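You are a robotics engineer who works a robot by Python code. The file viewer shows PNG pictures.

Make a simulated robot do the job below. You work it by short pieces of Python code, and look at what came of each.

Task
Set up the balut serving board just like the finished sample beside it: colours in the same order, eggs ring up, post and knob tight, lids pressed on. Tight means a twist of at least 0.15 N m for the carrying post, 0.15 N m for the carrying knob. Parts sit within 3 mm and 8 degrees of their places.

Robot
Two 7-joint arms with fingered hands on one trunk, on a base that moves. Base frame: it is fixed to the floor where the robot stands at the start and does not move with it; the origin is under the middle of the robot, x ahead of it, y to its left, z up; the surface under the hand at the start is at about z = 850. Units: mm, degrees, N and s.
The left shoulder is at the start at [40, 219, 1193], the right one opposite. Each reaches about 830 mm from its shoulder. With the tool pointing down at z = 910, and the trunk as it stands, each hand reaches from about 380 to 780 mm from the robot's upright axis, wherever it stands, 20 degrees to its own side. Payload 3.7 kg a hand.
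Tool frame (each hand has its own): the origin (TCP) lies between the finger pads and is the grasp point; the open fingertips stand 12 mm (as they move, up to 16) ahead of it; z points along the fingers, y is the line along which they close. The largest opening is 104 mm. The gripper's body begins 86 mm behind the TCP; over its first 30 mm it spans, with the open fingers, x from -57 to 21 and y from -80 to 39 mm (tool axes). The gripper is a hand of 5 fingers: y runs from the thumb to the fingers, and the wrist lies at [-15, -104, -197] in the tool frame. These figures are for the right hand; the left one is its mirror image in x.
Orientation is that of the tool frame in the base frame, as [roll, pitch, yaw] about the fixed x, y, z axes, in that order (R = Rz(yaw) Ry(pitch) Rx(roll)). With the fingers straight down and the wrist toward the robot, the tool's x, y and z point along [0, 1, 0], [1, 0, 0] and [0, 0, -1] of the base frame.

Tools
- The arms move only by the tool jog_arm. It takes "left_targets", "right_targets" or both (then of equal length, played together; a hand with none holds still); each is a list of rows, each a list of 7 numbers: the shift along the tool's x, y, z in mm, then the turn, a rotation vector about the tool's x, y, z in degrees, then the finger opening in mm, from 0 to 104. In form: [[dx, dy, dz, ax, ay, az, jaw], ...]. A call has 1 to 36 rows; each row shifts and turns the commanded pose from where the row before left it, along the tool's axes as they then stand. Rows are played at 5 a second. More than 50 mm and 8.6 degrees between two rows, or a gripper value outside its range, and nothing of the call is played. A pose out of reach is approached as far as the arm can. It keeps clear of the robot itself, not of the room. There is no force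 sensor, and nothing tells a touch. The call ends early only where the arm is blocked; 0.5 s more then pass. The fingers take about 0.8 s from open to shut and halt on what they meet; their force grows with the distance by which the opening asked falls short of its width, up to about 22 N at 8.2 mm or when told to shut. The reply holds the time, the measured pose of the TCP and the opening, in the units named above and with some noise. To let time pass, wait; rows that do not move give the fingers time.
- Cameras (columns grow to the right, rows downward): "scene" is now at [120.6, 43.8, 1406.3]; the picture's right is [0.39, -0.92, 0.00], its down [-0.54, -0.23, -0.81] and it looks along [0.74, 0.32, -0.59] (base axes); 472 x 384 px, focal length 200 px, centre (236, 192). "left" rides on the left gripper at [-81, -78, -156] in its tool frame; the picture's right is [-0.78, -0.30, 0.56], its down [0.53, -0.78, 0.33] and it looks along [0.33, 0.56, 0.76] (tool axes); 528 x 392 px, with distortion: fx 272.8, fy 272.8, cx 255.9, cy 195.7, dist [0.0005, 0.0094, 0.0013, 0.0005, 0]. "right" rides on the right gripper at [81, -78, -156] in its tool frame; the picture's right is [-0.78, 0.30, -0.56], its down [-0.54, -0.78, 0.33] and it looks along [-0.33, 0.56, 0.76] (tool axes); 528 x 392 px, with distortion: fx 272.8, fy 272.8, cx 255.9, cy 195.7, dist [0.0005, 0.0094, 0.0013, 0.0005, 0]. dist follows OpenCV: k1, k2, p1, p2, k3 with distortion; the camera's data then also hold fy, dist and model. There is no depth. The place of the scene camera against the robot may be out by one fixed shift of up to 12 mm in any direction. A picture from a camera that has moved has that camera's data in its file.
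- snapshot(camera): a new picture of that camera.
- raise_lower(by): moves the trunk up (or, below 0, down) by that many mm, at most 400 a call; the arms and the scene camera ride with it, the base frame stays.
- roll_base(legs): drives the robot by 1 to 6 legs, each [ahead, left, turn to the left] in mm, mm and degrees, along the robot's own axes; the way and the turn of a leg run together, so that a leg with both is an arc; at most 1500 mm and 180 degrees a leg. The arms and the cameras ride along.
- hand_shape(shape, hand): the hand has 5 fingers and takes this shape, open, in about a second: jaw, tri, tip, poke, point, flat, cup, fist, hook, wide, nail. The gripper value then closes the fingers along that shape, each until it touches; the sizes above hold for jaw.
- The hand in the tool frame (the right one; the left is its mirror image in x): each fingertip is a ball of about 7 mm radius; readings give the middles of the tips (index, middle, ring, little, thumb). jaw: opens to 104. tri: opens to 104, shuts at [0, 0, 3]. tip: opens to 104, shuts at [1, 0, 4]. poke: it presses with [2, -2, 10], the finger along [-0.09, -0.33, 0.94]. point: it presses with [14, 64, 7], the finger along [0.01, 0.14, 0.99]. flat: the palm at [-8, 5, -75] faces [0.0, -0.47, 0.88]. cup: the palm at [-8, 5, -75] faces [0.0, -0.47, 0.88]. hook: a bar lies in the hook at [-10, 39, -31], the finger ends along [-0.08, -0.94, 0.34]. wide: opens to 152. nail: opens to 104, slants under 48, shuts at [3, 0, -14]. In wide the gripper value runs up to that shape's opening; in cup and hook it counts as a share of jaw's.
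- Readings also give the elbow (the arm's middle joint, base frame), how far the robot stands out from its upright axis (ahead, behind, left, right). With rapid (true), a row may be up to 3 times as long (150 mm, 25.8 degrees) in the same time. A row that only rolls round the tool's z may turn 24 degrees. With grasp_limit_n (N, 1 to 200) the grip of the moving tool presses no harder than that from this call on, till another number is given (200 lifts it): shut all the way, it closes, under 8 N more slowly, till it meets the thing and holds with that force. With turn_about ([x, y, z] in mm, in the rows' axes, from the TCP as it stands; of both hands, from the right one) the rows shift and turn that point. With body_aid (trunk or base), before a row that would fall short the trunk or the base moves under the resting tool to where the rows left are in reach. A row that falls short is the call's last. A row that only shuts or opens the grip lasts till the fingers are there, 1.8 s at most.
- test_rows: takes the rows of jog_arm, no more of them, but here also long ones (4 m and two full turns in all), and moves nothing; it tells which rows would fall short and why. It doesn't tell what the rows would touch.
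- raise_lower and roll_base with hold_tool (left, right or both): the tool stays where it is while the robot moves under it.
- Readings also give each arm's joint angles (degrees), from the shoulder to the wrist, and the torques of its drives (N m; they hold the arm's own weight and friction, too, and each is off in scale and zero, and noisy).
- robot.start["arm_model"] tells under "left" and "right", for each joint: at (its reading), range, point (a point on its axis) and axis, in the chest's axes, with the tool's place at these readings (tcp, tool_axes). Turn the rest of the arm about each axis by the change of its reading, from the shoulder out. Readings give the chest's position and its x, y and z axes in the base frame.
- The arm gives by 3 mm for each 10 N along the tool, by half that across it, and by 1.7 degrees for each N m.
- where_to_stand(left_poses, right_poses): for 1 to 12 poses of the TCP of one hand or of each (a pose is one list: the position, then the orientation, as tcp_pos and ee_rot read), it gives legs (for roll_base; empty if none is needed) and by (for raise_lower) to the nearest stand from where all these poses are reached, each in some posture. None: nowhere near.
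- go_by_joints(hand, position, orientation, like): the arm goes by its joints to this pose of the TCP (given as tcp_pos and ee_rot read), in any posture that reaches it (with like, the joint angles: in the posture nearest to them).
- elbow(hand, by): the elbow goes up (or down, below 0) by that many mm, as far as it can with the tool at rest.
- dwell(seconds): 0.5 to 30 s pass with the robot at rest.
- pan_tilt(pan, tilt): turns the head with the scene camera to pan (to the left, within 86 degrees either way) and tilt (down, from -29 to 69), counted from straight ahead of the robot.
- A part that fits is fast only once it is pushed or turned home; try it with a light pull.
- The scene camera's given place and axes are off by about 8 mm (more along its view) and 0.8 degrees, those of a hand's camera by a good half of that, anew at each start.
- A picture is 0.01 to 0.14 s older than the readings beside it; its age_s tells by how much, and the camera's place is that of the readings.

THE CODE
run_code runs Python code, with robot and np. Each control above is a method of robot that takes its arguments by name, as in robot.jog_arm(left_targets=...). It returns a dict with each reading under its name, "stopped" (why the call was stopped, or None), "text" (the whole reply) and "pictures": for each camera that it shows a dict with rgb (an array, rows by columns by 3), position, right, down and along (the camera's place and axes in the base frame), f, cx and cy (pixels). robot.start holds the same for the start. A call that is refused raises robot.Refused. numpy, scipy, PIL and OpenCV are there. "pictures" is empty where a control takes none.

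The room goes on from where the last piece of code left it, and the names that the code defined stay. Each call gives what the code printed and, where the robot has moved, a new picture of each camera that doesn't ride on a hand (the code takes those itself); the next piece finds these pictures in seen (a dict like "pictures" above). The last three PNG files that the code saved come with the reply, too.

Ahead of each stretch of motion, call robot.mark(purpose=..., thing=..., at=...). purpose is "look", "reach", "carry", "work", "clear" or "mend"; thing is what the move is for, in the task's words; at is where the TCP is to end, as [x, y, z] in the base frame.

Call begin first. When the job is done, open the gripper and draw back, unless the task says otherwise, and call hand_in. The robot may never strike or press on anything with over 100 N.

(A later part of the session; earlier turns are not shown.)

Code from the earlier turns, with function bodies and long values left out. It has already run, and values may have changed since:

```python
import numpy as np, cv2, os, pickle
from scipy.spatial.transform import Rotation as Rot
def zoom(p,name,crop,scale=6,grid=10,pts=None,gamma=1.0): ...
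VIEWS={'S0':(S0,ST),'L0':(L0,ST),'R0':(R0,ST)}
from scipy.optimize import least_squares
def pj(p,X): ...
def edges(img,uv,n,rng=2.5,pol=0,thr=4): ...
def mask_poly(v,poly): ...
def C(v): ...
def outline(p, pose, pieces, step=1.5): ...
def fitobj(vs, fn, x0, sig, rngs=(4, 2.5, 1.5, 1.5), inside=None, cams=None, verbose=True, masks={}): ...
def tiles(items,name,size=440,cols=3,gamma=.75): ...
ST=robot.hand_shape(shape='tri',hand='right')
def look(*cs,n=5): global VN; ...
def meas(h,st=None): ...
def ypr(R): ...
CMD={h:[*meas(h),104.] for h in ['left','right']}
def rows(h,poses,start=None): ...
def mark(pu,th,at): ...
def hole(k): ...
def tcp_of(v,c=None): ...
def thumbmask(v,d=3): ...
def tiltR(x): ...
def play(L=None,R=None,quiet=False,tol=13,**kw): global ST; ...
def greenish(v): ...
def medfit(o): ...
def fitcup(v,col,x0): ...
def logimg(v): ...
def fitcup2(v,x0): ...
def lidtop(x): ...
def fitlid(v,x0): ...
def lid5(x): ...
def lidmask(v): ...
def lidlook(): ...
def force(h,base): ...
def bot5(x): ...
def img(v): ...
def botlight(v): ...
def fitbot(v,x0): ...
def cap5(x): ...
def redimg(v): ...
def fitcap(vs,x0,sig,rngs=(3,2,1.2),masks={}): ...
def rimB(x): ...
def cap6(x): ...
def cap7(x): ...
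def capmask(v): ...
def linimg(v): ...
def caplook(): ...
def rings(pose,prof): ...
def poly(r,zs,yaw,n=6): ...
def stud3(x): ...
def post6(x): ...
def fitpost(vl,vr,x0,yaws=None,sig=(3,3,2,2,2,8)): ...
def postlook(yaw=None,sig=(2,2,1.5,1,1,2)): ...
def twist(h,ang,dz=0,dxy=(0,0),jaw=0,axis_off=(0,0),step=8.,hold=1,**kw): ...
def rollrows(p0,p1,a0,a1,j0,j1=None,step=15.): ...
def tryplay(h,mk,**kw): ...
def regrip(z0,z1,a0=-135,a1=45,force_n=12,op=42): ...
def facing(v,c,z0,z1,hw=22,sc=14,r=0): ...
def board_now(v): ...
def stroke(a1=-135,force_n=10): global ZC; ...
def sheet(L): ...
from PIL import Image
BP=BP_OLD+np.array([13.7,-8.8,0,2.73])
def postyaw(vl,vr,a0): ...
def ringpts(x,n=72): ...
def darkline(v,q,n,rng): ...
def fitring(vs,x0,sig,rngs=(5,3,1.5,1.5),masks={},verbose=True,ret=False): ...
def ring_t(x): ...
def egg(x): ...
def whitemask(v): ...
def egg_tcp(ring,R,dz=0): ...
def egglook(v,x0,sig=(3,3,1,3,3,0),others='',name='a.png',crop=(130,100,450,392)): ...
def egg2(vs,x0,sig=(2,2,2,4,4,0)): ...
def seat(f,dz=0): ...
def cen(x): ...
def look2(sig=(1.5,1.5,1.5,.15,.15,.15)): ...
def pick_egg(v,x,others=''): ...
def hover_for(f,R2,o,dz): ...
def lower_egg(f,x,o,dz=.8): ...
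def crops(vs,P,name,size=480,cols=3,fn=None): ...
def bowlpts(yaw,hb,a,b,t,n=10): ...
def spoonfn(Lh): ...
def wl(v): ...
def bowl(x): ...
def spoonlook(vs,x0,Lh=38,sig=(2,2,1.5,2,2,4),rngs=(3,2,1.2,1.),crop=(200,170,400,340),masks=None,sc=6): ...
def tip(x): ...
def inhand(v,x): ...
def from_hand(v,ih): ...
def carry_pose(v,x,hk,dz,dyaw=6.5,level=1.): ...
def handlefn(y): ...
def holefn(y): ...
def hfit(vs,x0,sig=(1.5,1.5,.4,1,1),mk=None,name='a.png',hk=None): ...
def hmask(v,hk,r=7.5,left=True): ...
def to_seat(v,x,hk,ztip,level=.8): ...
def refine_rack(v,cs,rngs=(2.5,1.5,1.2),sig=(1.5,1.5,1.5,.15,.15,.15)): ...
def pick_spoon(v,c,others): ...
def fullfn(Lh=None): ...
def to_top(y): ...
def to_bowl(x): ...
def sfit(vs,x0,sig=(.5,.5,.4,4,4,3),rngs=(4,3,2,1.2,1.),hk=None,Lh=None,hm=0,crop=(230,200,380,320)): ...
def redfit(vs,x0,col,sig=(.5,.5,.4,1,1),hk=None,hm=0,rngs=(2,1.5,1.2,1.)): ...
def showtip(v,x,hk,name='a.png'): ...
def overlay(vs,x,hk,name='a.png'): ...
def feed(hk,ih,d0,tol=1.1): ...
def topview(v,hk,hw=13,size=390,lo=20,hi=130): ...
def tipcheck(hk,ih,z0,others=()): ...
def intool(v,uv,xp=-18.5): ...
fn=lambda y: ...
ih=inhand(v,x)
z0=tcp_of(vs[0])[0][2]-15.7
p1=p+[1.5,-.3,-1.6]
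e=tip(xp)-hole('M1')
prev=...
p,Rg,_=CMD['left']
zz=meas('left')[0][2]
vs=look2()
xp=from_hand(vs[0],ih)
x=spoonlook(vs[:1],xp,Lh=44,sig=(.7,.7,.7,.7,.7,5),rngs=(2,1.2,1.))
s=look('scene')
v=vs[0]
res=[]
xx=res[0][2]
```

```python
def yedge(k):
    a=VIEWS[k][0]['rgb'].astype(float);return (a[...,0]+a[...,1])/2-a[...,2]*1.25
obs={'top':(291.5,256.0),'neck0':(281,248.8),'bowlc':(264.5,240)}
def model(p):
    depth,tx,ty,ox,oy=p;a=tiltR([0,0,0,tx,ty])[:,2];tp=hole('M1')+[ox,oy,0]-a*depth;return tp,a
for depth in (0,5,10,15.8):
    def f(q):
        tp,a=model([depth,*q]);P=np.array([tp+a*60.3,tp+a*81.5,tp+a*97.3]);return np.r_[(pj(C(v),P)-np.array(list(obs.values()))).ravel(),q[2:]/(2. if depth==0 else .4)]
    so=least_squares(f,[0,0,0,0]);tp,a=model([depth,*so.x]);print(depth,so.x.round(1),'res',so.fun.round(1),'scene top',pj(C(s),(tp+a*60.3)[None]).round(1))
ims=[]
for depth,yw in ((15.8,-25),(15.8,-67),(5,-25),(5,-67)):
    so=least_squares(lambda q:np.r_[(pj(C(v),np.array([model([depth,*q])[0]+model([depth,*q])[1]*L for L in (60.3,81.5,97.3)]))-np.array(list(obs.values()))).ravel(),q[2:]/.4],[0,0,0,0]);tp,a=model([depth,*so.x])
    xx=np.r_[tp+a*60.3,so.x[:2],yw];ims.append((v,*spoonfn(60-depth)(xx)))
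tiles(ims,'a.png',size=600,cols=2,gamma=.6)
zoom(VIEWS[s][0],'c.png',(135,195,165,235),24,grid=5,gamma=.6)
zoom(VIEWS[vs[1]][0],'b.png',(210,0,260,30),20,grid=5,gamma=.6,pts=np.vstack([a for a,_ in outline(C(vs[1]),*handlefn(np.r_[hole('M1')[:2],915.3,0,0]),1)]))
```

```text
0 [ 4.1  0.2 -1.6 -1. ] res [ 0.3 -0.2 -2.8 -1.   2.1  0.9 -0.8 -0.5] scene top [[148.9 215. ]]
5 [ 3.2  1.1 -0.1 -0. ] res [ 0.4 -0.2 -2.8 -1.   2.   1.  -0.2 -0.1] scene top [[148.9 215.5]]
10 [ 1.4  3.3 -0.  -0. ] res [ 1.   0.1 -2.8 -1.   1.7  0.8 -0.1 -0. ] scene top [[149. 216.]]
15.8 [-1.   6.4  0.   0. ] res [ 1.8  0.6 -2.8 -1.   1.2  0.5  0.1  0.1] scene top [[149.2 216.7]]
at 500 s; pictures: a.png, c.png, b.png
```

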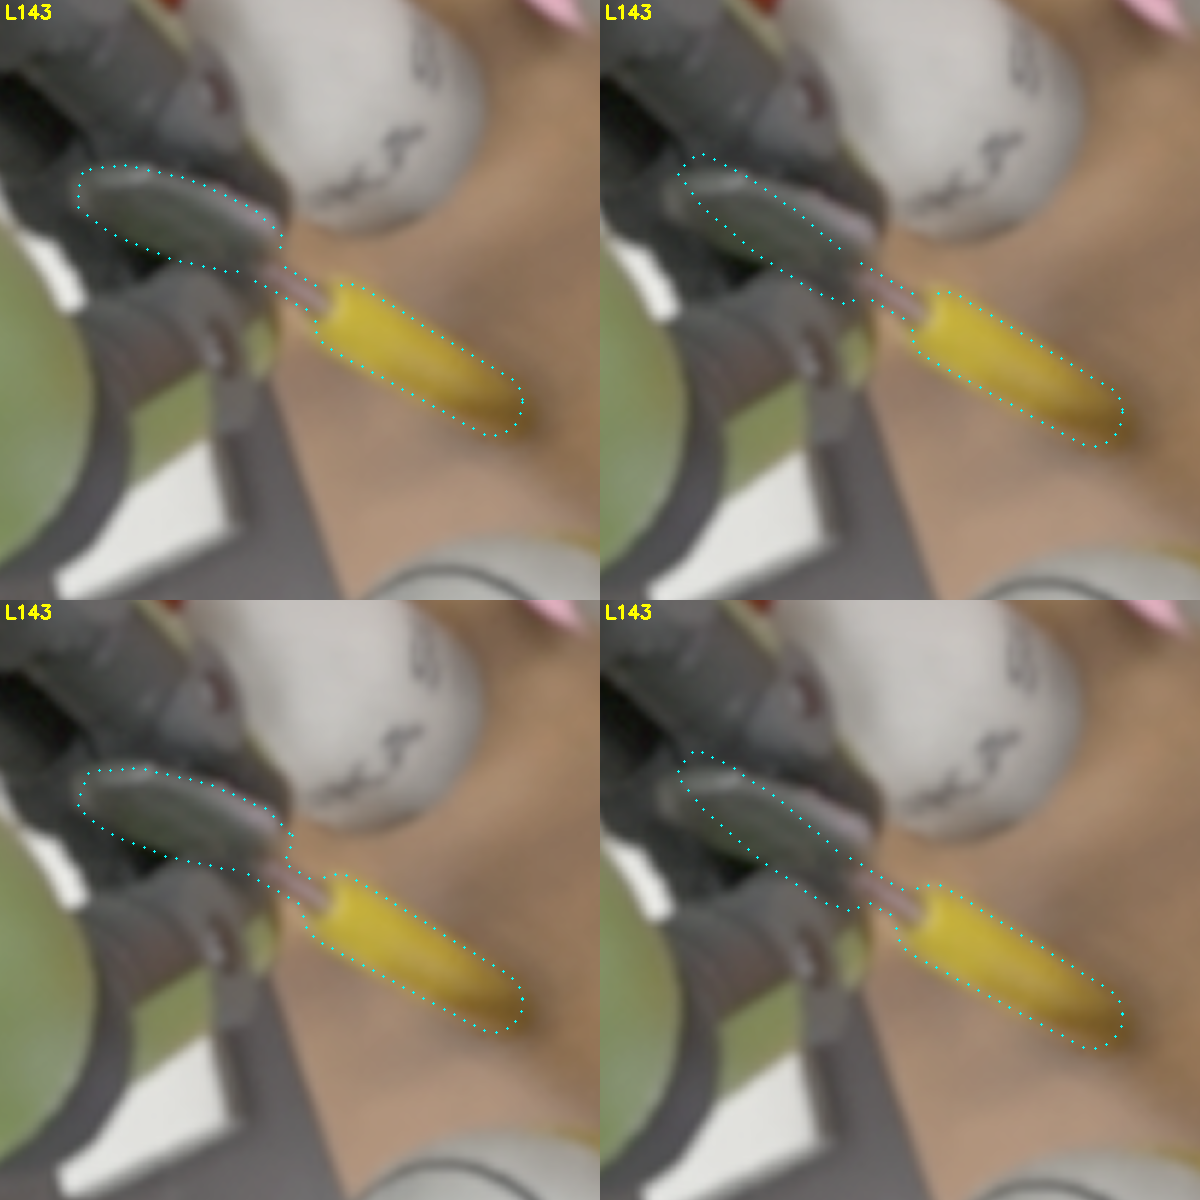

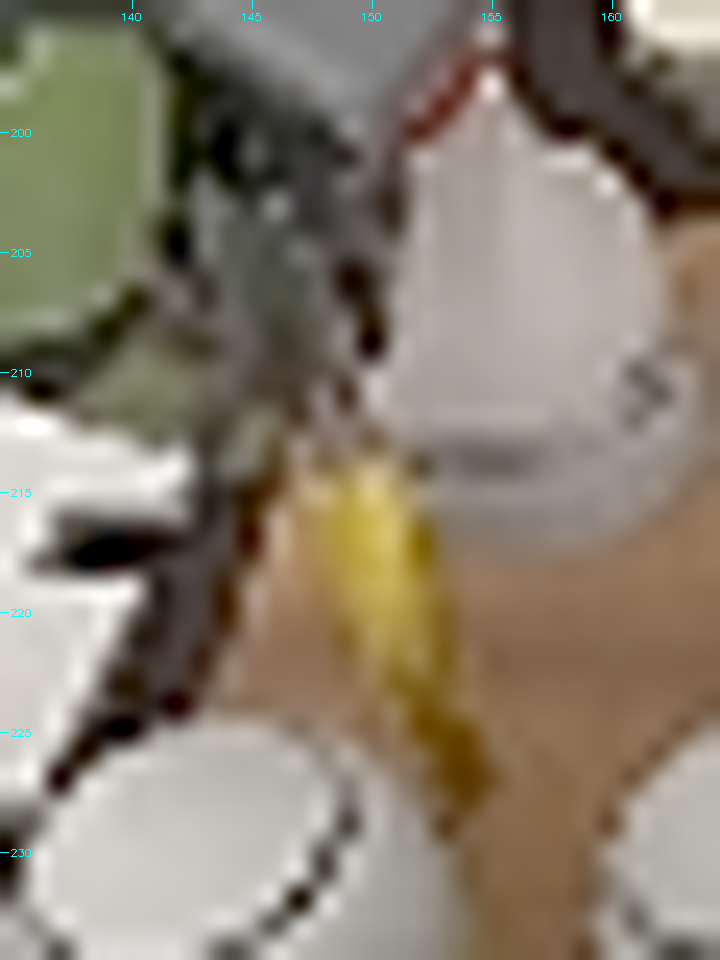

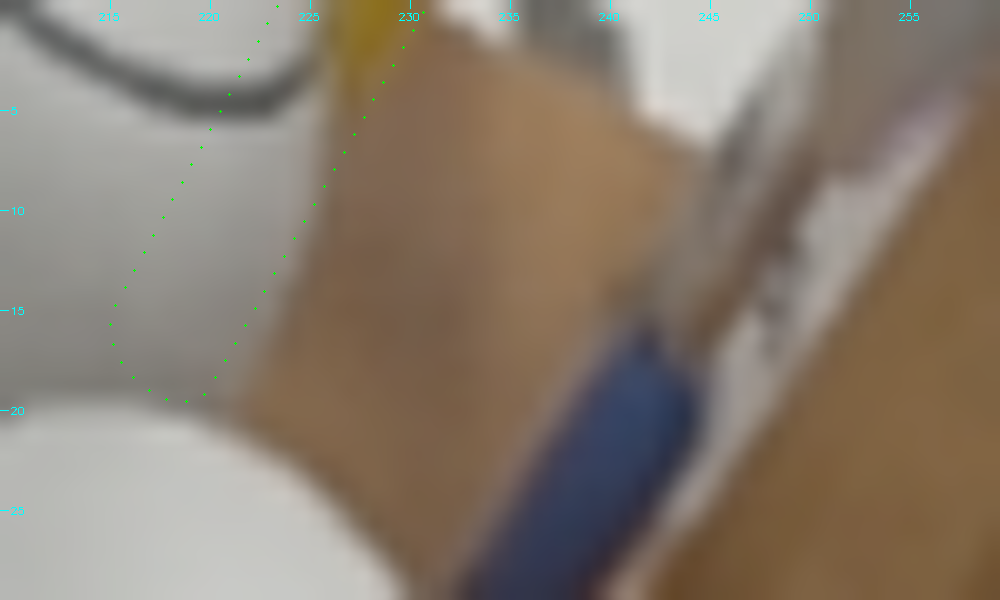

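```python
mark('mend','yellow spoon',hole('M1')+[0,0,75])
p,Rg,_=CMD['left']
play(L=[(p+[0,0,z],Rg,0) for z in (1.5,3.5,5,5)])
print(ST['left_fingertips'])
vs=look2();s=look('scene');print(tcp_of(vs[0])[0])
a=[cv2.resize((255*(VIEWS[k][0]['rgb'][210:295,230:345]/255.)**.7).astype(np.uint8),None,fx=6.5,fy=6.5,interpolation=cv2.INTER_CUBIC) for k in ('L143',vs[0])];Image.fromarray(np.hstack(a)).save('a.png')
Image.fromarray(np.hstack([topview(k,'M1',lo=10,hi=150,size=600) for k in ('L143',vs[0])])).save('b.png')
```

```text
4 rows, t 501.4 trunk [-430.0, 42.0]
left meas [673.32  25.79 964.1 ] [2.08 4.7  1.4 ] cmd [673.71  26.6  959.86] [2.17 4.76 1.48] open 0.0 J [92.1, 67.4, -100.5, 124.1, 45.9, -65.1, 70.6]
[[-7.8, 5.6, 3.9], [7.8, 2.4, 4.2], [25.4, -5.1, -60.0], [35.6, -7.9, -67.0], [0.0, -7.9, 1.7]]
L145 board pts 42 med 0.10 [-0.94 -0.43  0.52 -0.    0.04  0.03]
R145 board pts 62 med 0.10 [ 0.53  0.68  0.34  0.03  0.01 -0.02]
[672.74  24.49 963.32]
at 501 s; pictures: scene, a.png, b.png
```

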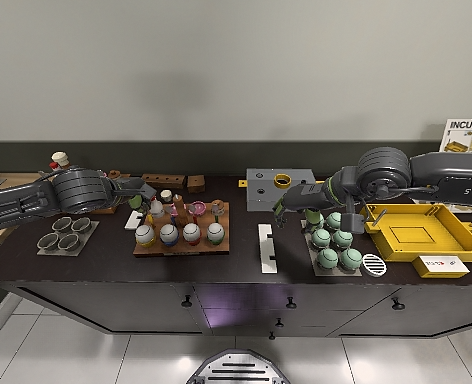

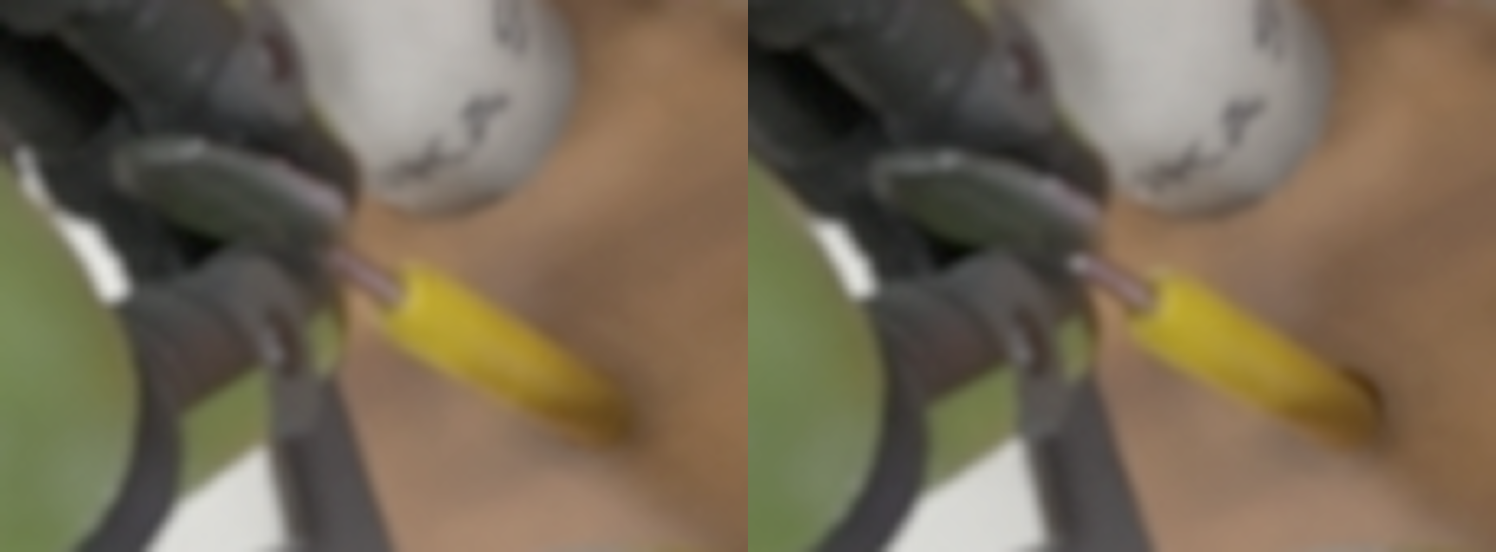

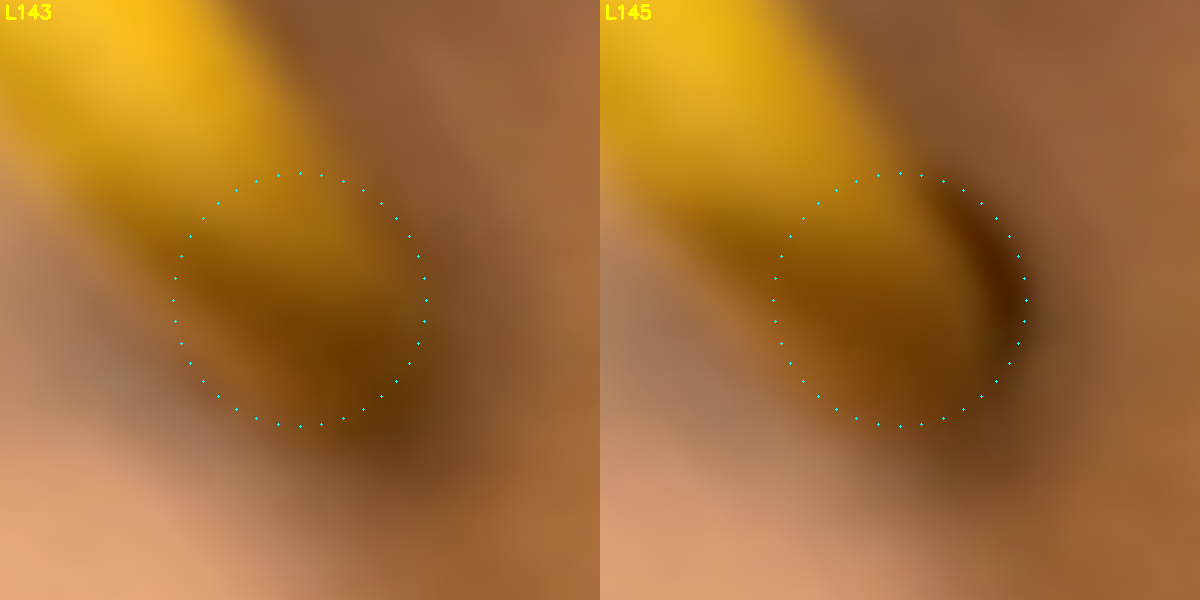

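```python
p,Rg,_=CMD['left'];p1=p+[1.5,0,-.3]
play(L=[(p1,Rg,0)]*2,quiet=True)
def gapview(hk,z0,prev):
    vs=look2();t=tcp_of(vs[0])[0];h=t[2]-z0;d=hole(hk)-C(vs[0])['position'];sh=d[:2]/-d[2]*max(h,0);print('tcp',t,ypr(tcp_of(vs[0])[1]),'height',h,'shift',sh)
    im=topview(vs[0],hk,lo=10,hi=150,size=780)
    for a in np.linspace(0,2*np.pi,40): cv2.circle(im,(int(390-30*(sh[1]+4.6*np.sin(a))),int(390-30*(sh[0]+4.6*np.cos(a)))),1,(0,255,0),-1)
    Image.fromarray(np.hstack([im,topview(prev,hk,lo=10,hi=150,size=780)])).save('b.png')
    a=[cv2.resize((255*(VIEWS[k][0]['rgb'][210:295,230:345]/255.)**.7).astype(np.uint8),None,fx=6.5,fy=6.5,interpolation=cv2.INTER_CUBIC) for k in (vs[0],prev)];Image.fromarray(np.hstack(a)).save('a.png')
    g=lambda k:np.float32(yedge(k)[243:268,283:308]);print('handle top moved px',cv2.phaseCorrelate(g(prev),g(vs[0]))[0])
    return vs
vs=gapview('M1',961.3,vs[0])
```

```text
L147 board pts 41 med 0.12 [-0.39  0.34  0.06 -0.    0.01 -0.  ]
R147 board pts 62 med 0.11 [ 0.46  0.67  0.42  0.02  0.   -0.02]
tcp [675.08  24.57 963.46] [2.04 4.72 1.36] height 2.1636290120333115 shift [0.75 0.77]
handle top moved px (0.20730909568011846, 0.6735819851881466)
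at 502 s; pictures: scene, b.png, a.png
```

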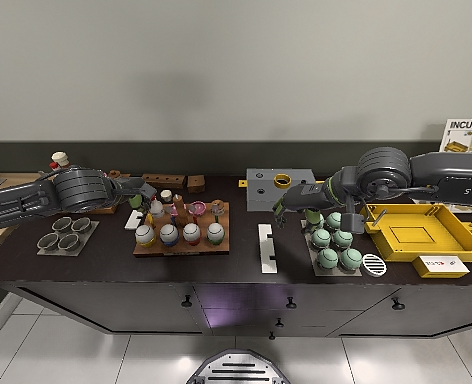

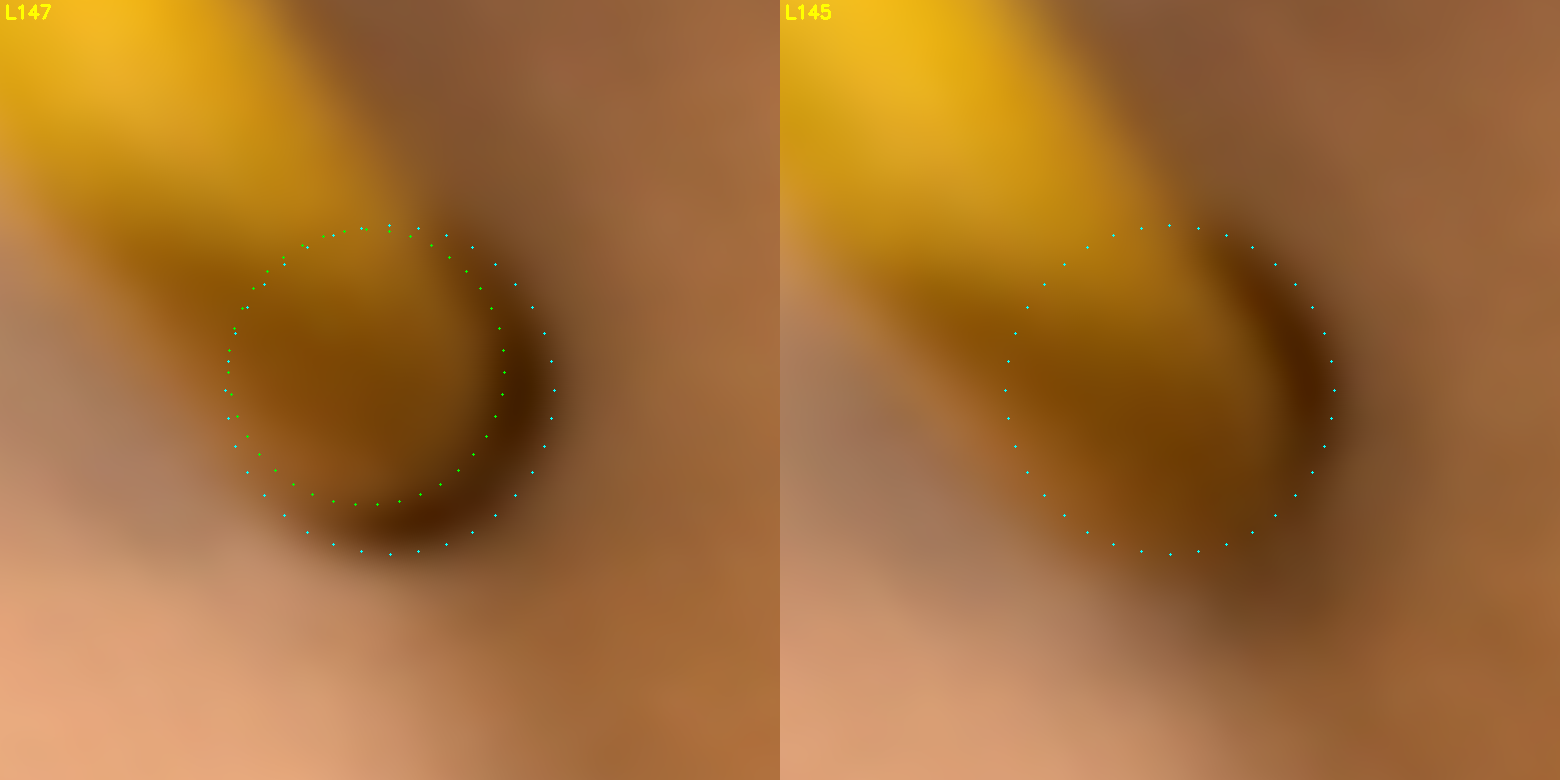

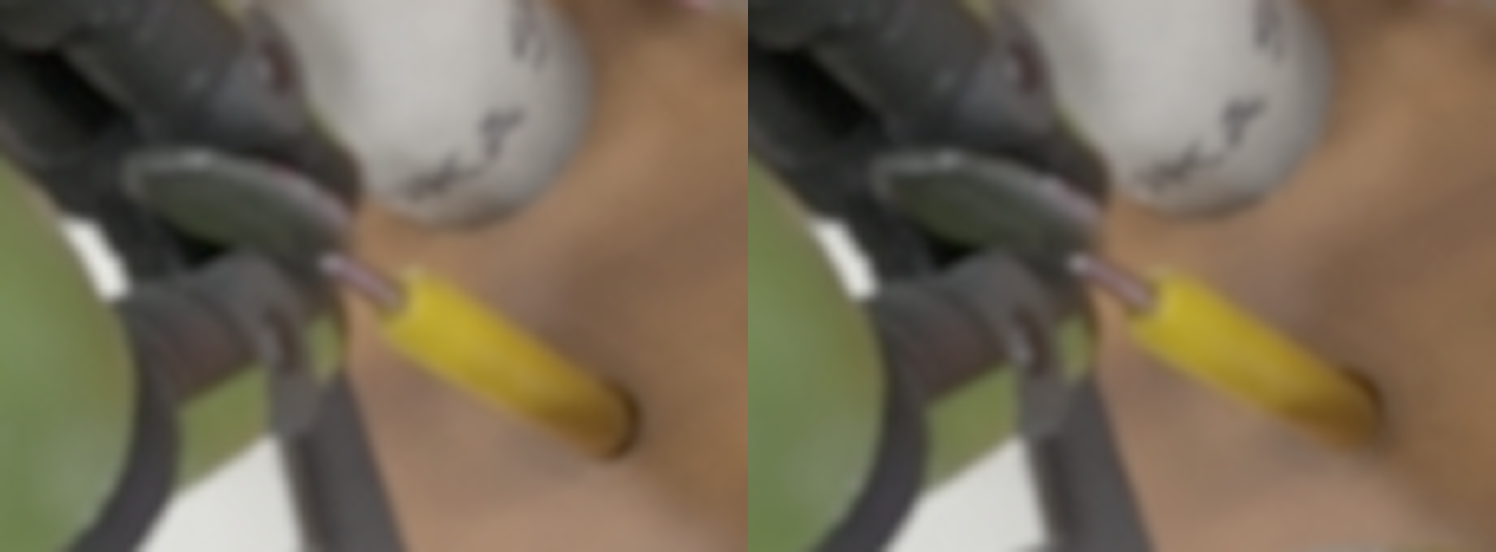

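```python
p,Rg,_=CMD['left'];p1=p+[0,0,-2.]
play(L=[(p1,Rg,0)]*2,quiet=True)
vs=gapview('M1',961.3,vs[0])
```

```text
L148 board pts 42 med 0.15 [-0.23 -0.31 -0.51 -0.01  0.05 -0.  ]
R148 board pts 61 med 0.11 [ 0.5   0.68  0.42  0.02 -0.   -0.02]
tcp [675.25  23.86 961.25] [1.98 4.74 1.31] height -0.04964853769683941 shift [0. 0.]
handle top moved px (0.4529826550164735, 0.5366219761380755)
at 502 s; pictures: scene, b.png, a.png
```

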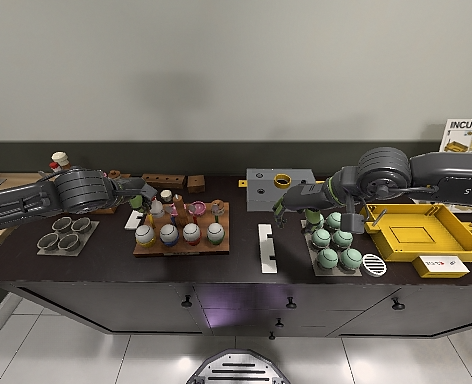

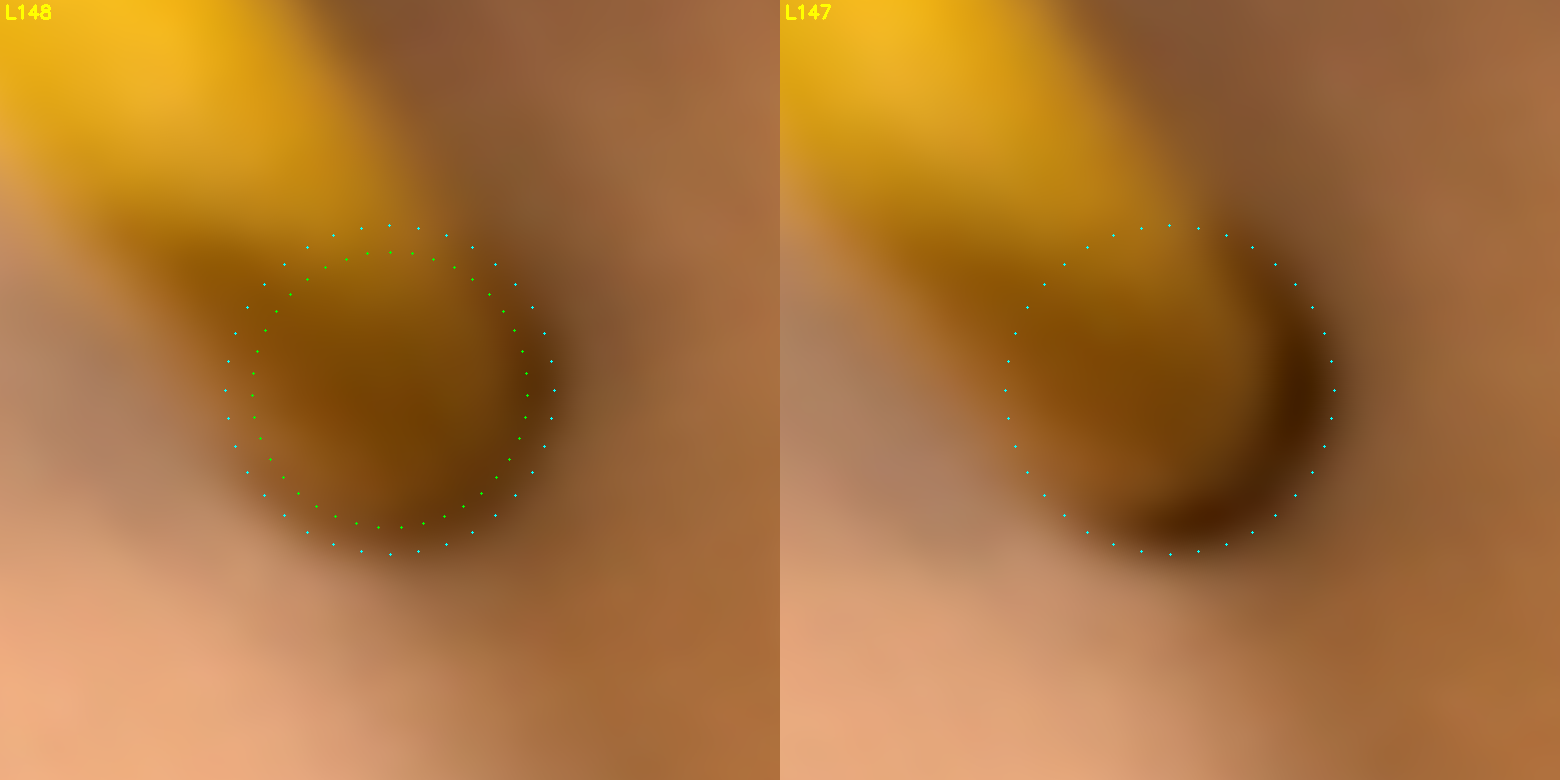

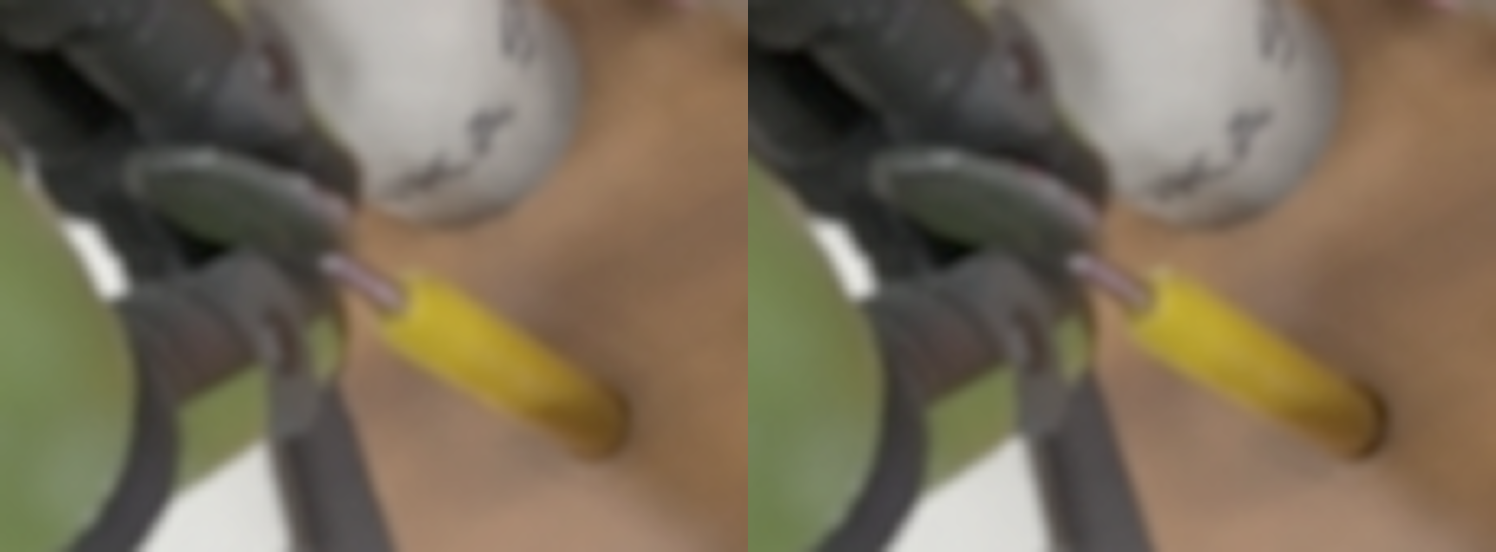

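```python
p,Rg,_=CMD['left']
play(L=[(p+[0,0,-z],Rg,0) for z in (1.3,2.6,4,4)],quiet=True)
vs=gapview('M1',961.3,vs[0]);print(ST['left_fingertips'])
```

```text
L149 board pts 40 med 0.14 [-0.58 -1.08 -0.11  0.01  0.03 -0.08]
R149 board pts 61 med 0.11 [ 0.51  0.66  0.38  0.02 -0.   -0.02]
tcp [675.47  24.6  957.45] [2.06 4.7  1.22] height -3.8472408434770387 shift [0. 0.]
handle top moved px (0.568606564369631, 0.4535890401764373)
[[-7.8, 5.6, 3.9], [7.8, 2.4, 4.2], [25.4, -5.1, -60.0], [35.6, -7.9, -67.0], [0.0, -7.9, 1.7]]
at 503 s; pictures: scene, b.png, a.png
```

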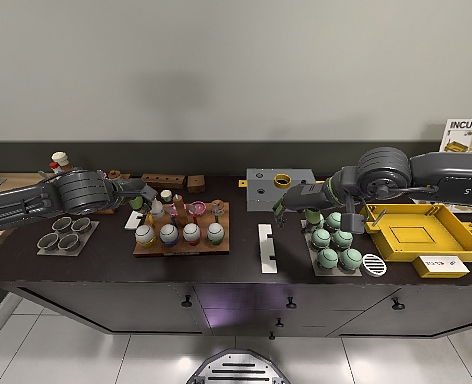

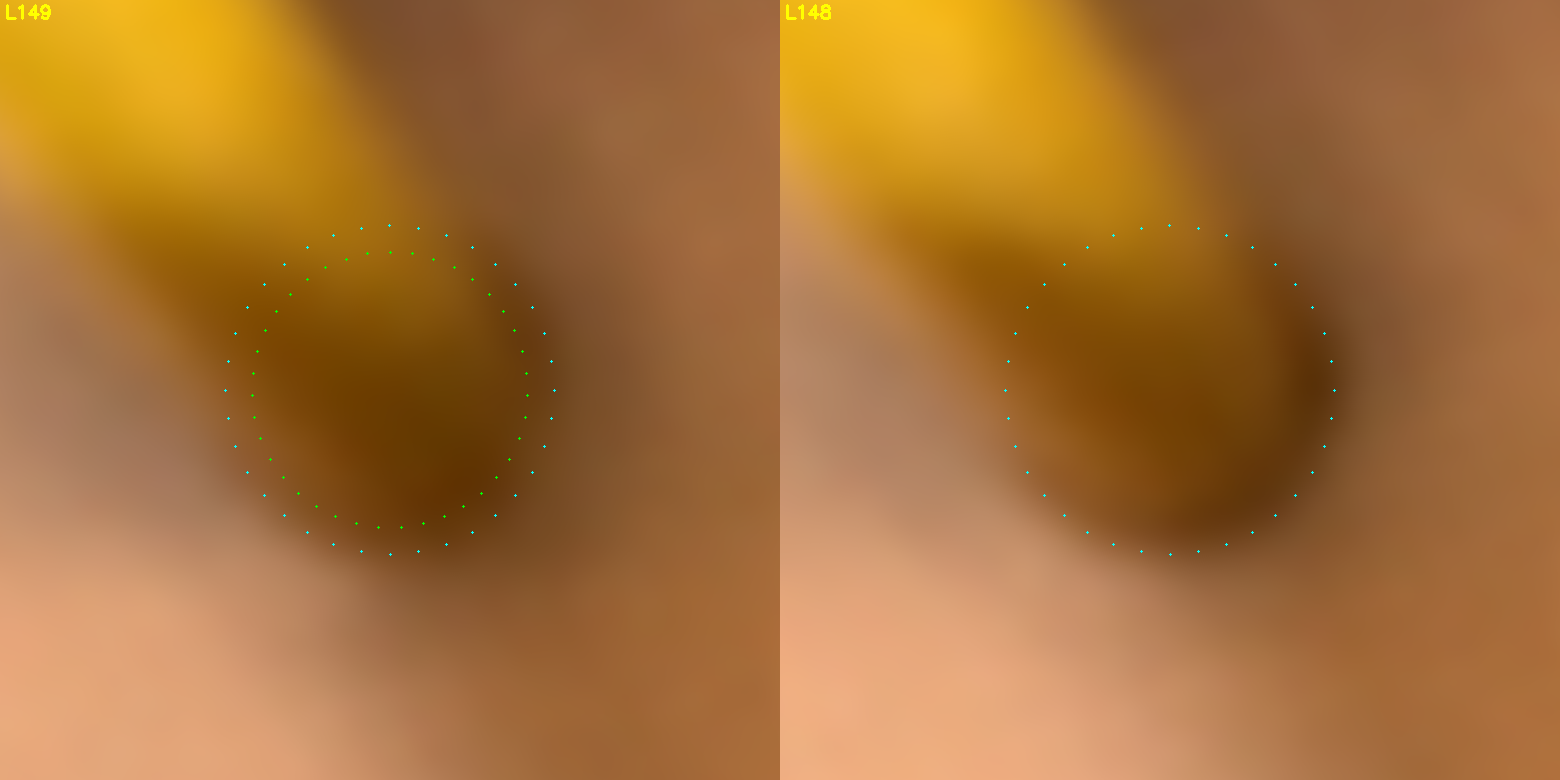

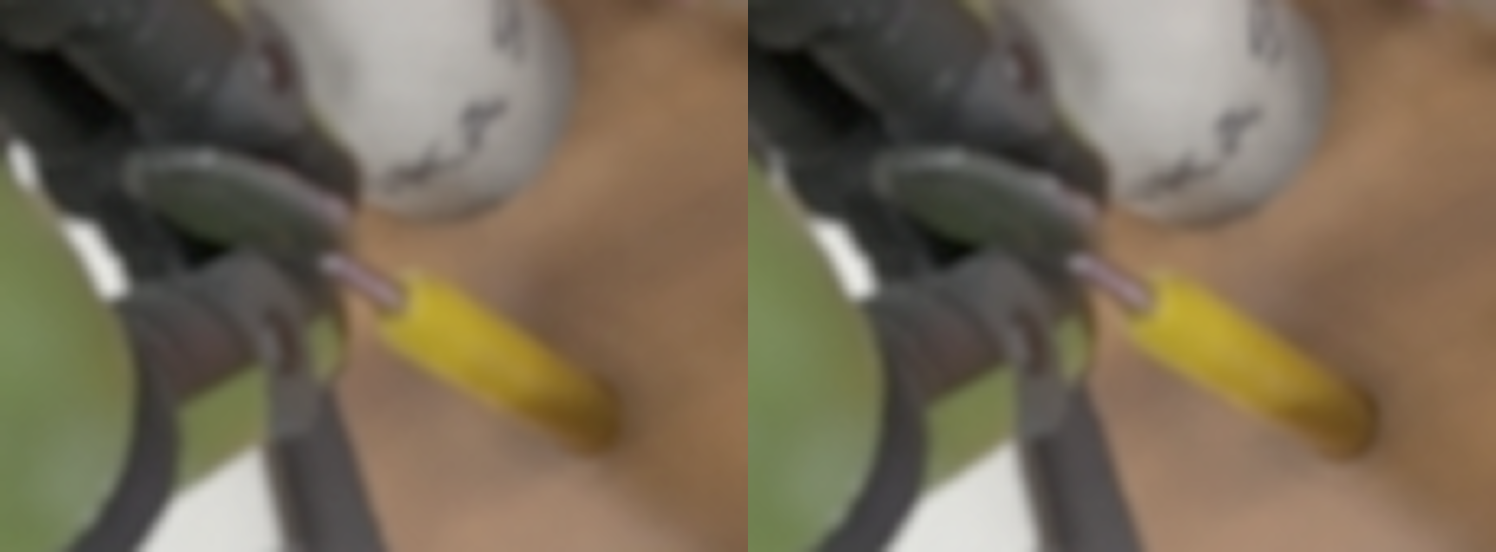

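```python
v=vs[0]
def tipfn(y):
    pose,pcs=spoonfn(56)(np.r_[0,0,0,0,0,y[5]]);return y[:5],[((np.array(pr,float)+([0,60.3] if np.array(pr).shape[1]==2 else [0,0,60.3])),al) for pr,al in pcs]
res=[]
for tx in (1,3,5):
  for ty in (0,1.5,3):
    y=fitobj([v],tipfn,[*hole('M1')[:2],BP[2]-3.8,tx,ty,-25],[.3,.3,.4,3,3,8],rngs=(2,1.5,1.2,1.),masks={v:thumbmask(v)|mask_poly(v,[(250,251),(262,247),(276,248),(284,258),(284,280),(250,280)]).astype(np.uint8)},verbose=False);sc=0
    for q,n in outline(C(v),*tipfn(y)):
        if len(q): E,ok=edges(img(v),q,n,1.2);sc+=(ok&(np.linalg.norm(E-q,axis=1)<.5)).sum()
    res.append((sc,y))
res.sort(key=lambda a:-a[0]);[print(sc,y) for sc,y in res[:4]];y=res[0][1]
zoom(VIEWS[v][0],'a.png',(230,210,345,295),11,grid=10,gamma=.6,pts=np.vstack([a for a,_ in outline(C(v),*tipfn(y),2)]))
x=np.r_[y[:3]+tiltR(y)@[0,0,60.3],y[3:6]];t,R=tcp_of(v);print('axis at pinch height in tool',R.T@(y[:3]+tiltR(y)@[0,0,82]-t))
```

```text
65 [671.34  24.31 866.77   3.5    0.9  -21.44]
65 [671.03  24.66 866.89   4.48   0.8  -26.62]
61 [670.91  24.7  866.79   4.49   1.06 -28.66]
57 [670.41  25.22 867.06   5.21   1.83 -19.85]
axis at pinch height in tool [-5.38 -3.75  8.45]
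at 503 s; pictures: a.png
```

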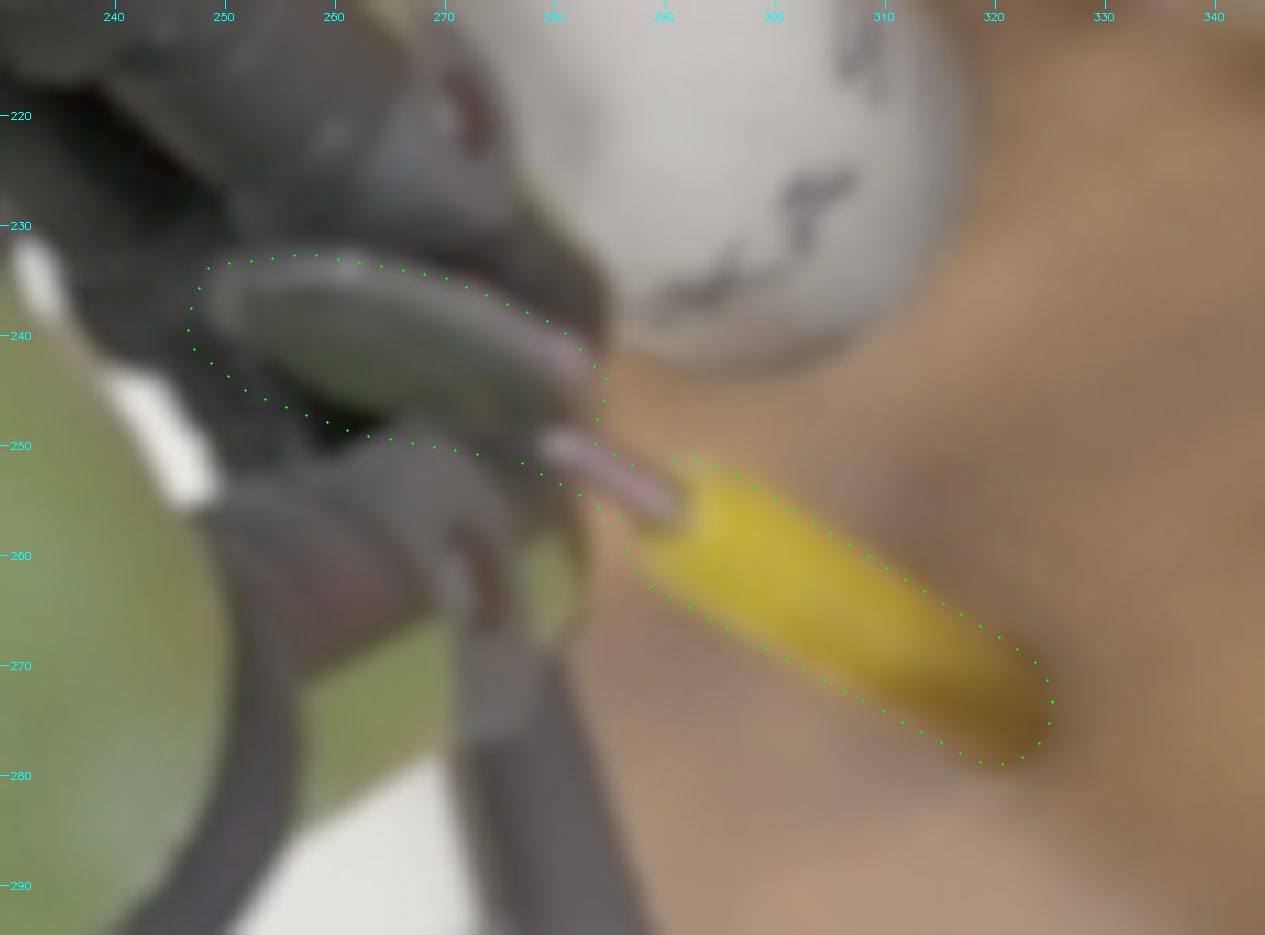

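```python
mark('carry','yellow spoon',hole('M1')+[1,6,75])
y=np.r_[hole('M1')[:2],BP[2]-3.8,4.,.85,-23.];x=np.r_[y[:3]+tiltR(y)@[0,0,60.3],y[3:6]];ih=inhand(v,x)
p,Rg,_=CMD['left'];Lp=[]
for lv,yw,dz in ((.3,0,1),(.6,2,2.5),(.9,6,4),(1,11,5.5),(1,16,7),(1,21,8.5),(1,24.5,10),(1,25,11.3),(1,25,11.3)):
    dR=Rot.from_euler('z',yw,degrees=True).as_matrix()@Rot.from_rotvec(-lv*np.radians([y[3],y[4],0])).as_matrix()
    t2=y[:3]-[0,0,dz]+dR@(t-y[:3]);Lp.append((p+t2-t,dR@Rg,0))
r=robot.test_rows(left_targets=rows('left',Lp));print(r['text'][:100]);assert 'every row is in reach' in r['text']
play(L=Lp);print(ST['left_fingertips'])
vs=look2();xp=from_hand(vs[0],ih);print('pred',xp,tip(xp)-hole('M1'),xp[:3]-hole('M1'))
zoom(VIEWS[vs[0]][0],'a.png',(200,150,400,330),6,grid=20,gamma=.65,pts=np.vstack([a for a,_ in outline(C(vs[0]),*spoonfn(45)(xp),2)]+[pj(C(vs[0]),rings(hole('M1'),[(5.47,0)]))[::2]]))
```

```text
every row is in reach
left fingertips at the last pose, as now bent (base frame): [[617.0, 284.0, 94
9 rows, t 505.2 trunk [-430.0, 42.0]
left meas [670.1   32.11 947.4 ] [27.84  5.39 -2.51] cmd [670.83  33.38 942.07] [27.53  5.45 -2.57] open 0.0 J [86.0, 61.3, -98.7, 124.2, 38.5, -82.5, 98.9]
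[[-7.8, 5.6, 3.9], [7.8, 2.4, 4.2], [25.4, -5.1, -60.0], [35.6, -7.9, -67.0], [-0.7, -6.6, 2.1]]
L150 board pts 27 med 0.16 [-0.99 -1.18 -0.48 -0.05  0.05  0.01]
R150 board pts 59 med 0.10 [ 0.65  0.73  0.28  0.02 -0.   -0.02]
pred [671.59  25.32 916.4    0.32   0.23   2.36] [ -0.19   1.37 -14.72] [ 0.05  1.03 45.58]
at 505 s; pictures: scene, a.png
```

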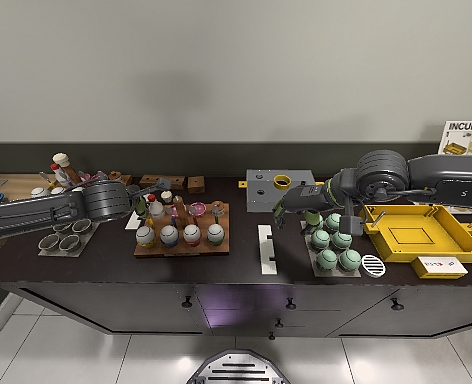

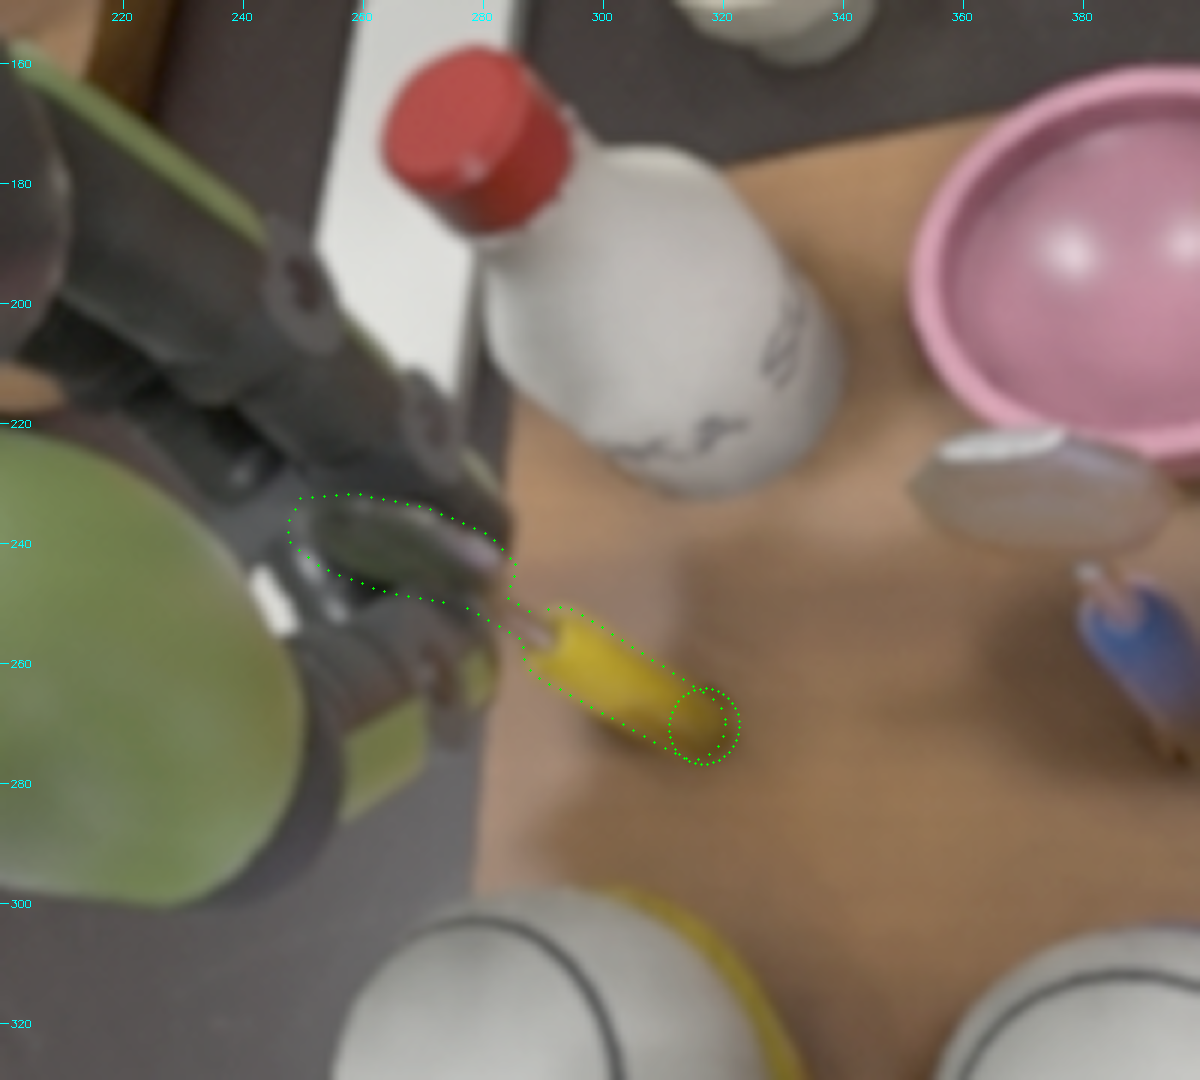

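```python
import inspect
print(CMD['left'][0], ypr(CMD['left'][1]), CMD['left'][2])
```

```text
[670.83  33.38 942.07] [27.53  5.45 -2.57] 0
at 505 s; pictures: none, as the robot has not moved
```

```python
p,R,_=CMD['left']
mark('carry','yellow spoon',p+[0,-.5,-1.2])
play(L=[(p+np.array([0,-.5,-1.2]),R,0)]*2)
p=CMD['left'][0]
mark('clear','yellow spoon',p+[0,0,80])
play(L=[(p,R,5),(p,R,10),(p,R,16),(p,R,16)])
vs=look2()
x=spoonlook(vs,np.r_[hole('M1')[:2],915.3,0,0,2],Lh=44)
print(hole('M1'))
```

```text
2 rows, t 505.8 trunk [-434.0, 37.0]
left meas [669.8   32.45 944.3 ] [27.53  5.2  -2.51] cmd [670.83  32.88 940.87] [27.53  5.45 -2.57] open 0.0 J [85.7, 61.1, -98.8, 124.2, 38.3, -82.4, 99.1]
4 rows, t 507.1 trunk [-434.0, 37.0]
left meas [669.75  32.58 944.3 ] [27.53  5.2  -2.51] cmd [670.83  32.88 940.87] [27.53  5.45 -2.57] open 17.2 J [85.7, 61.1, -98.8, 124.2, 38.2, -82.4, 99.1]
L151 board pts 24 med 0.10 [-0.64 -0.03  0.31  0.01  0.05 -0.01]
R151 board pts 59 med 0.10 [ 0.57  0.71  0.29  0.03 -0.   -0.03]
[671.53  25.65 914.22  -2.11   0.95  -1.39] n 96 med 0.19 sd [0.28 0.55 0.93 0.27 0.15]
tcp [670.82  31.3  944.31] [27.58  5.26 -2.45] bowl in tool [-4.7  -0.18 -6.73]
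[671.55  24.29 870.83]
at 508 s; pictures: scene, a.png, b.png
```

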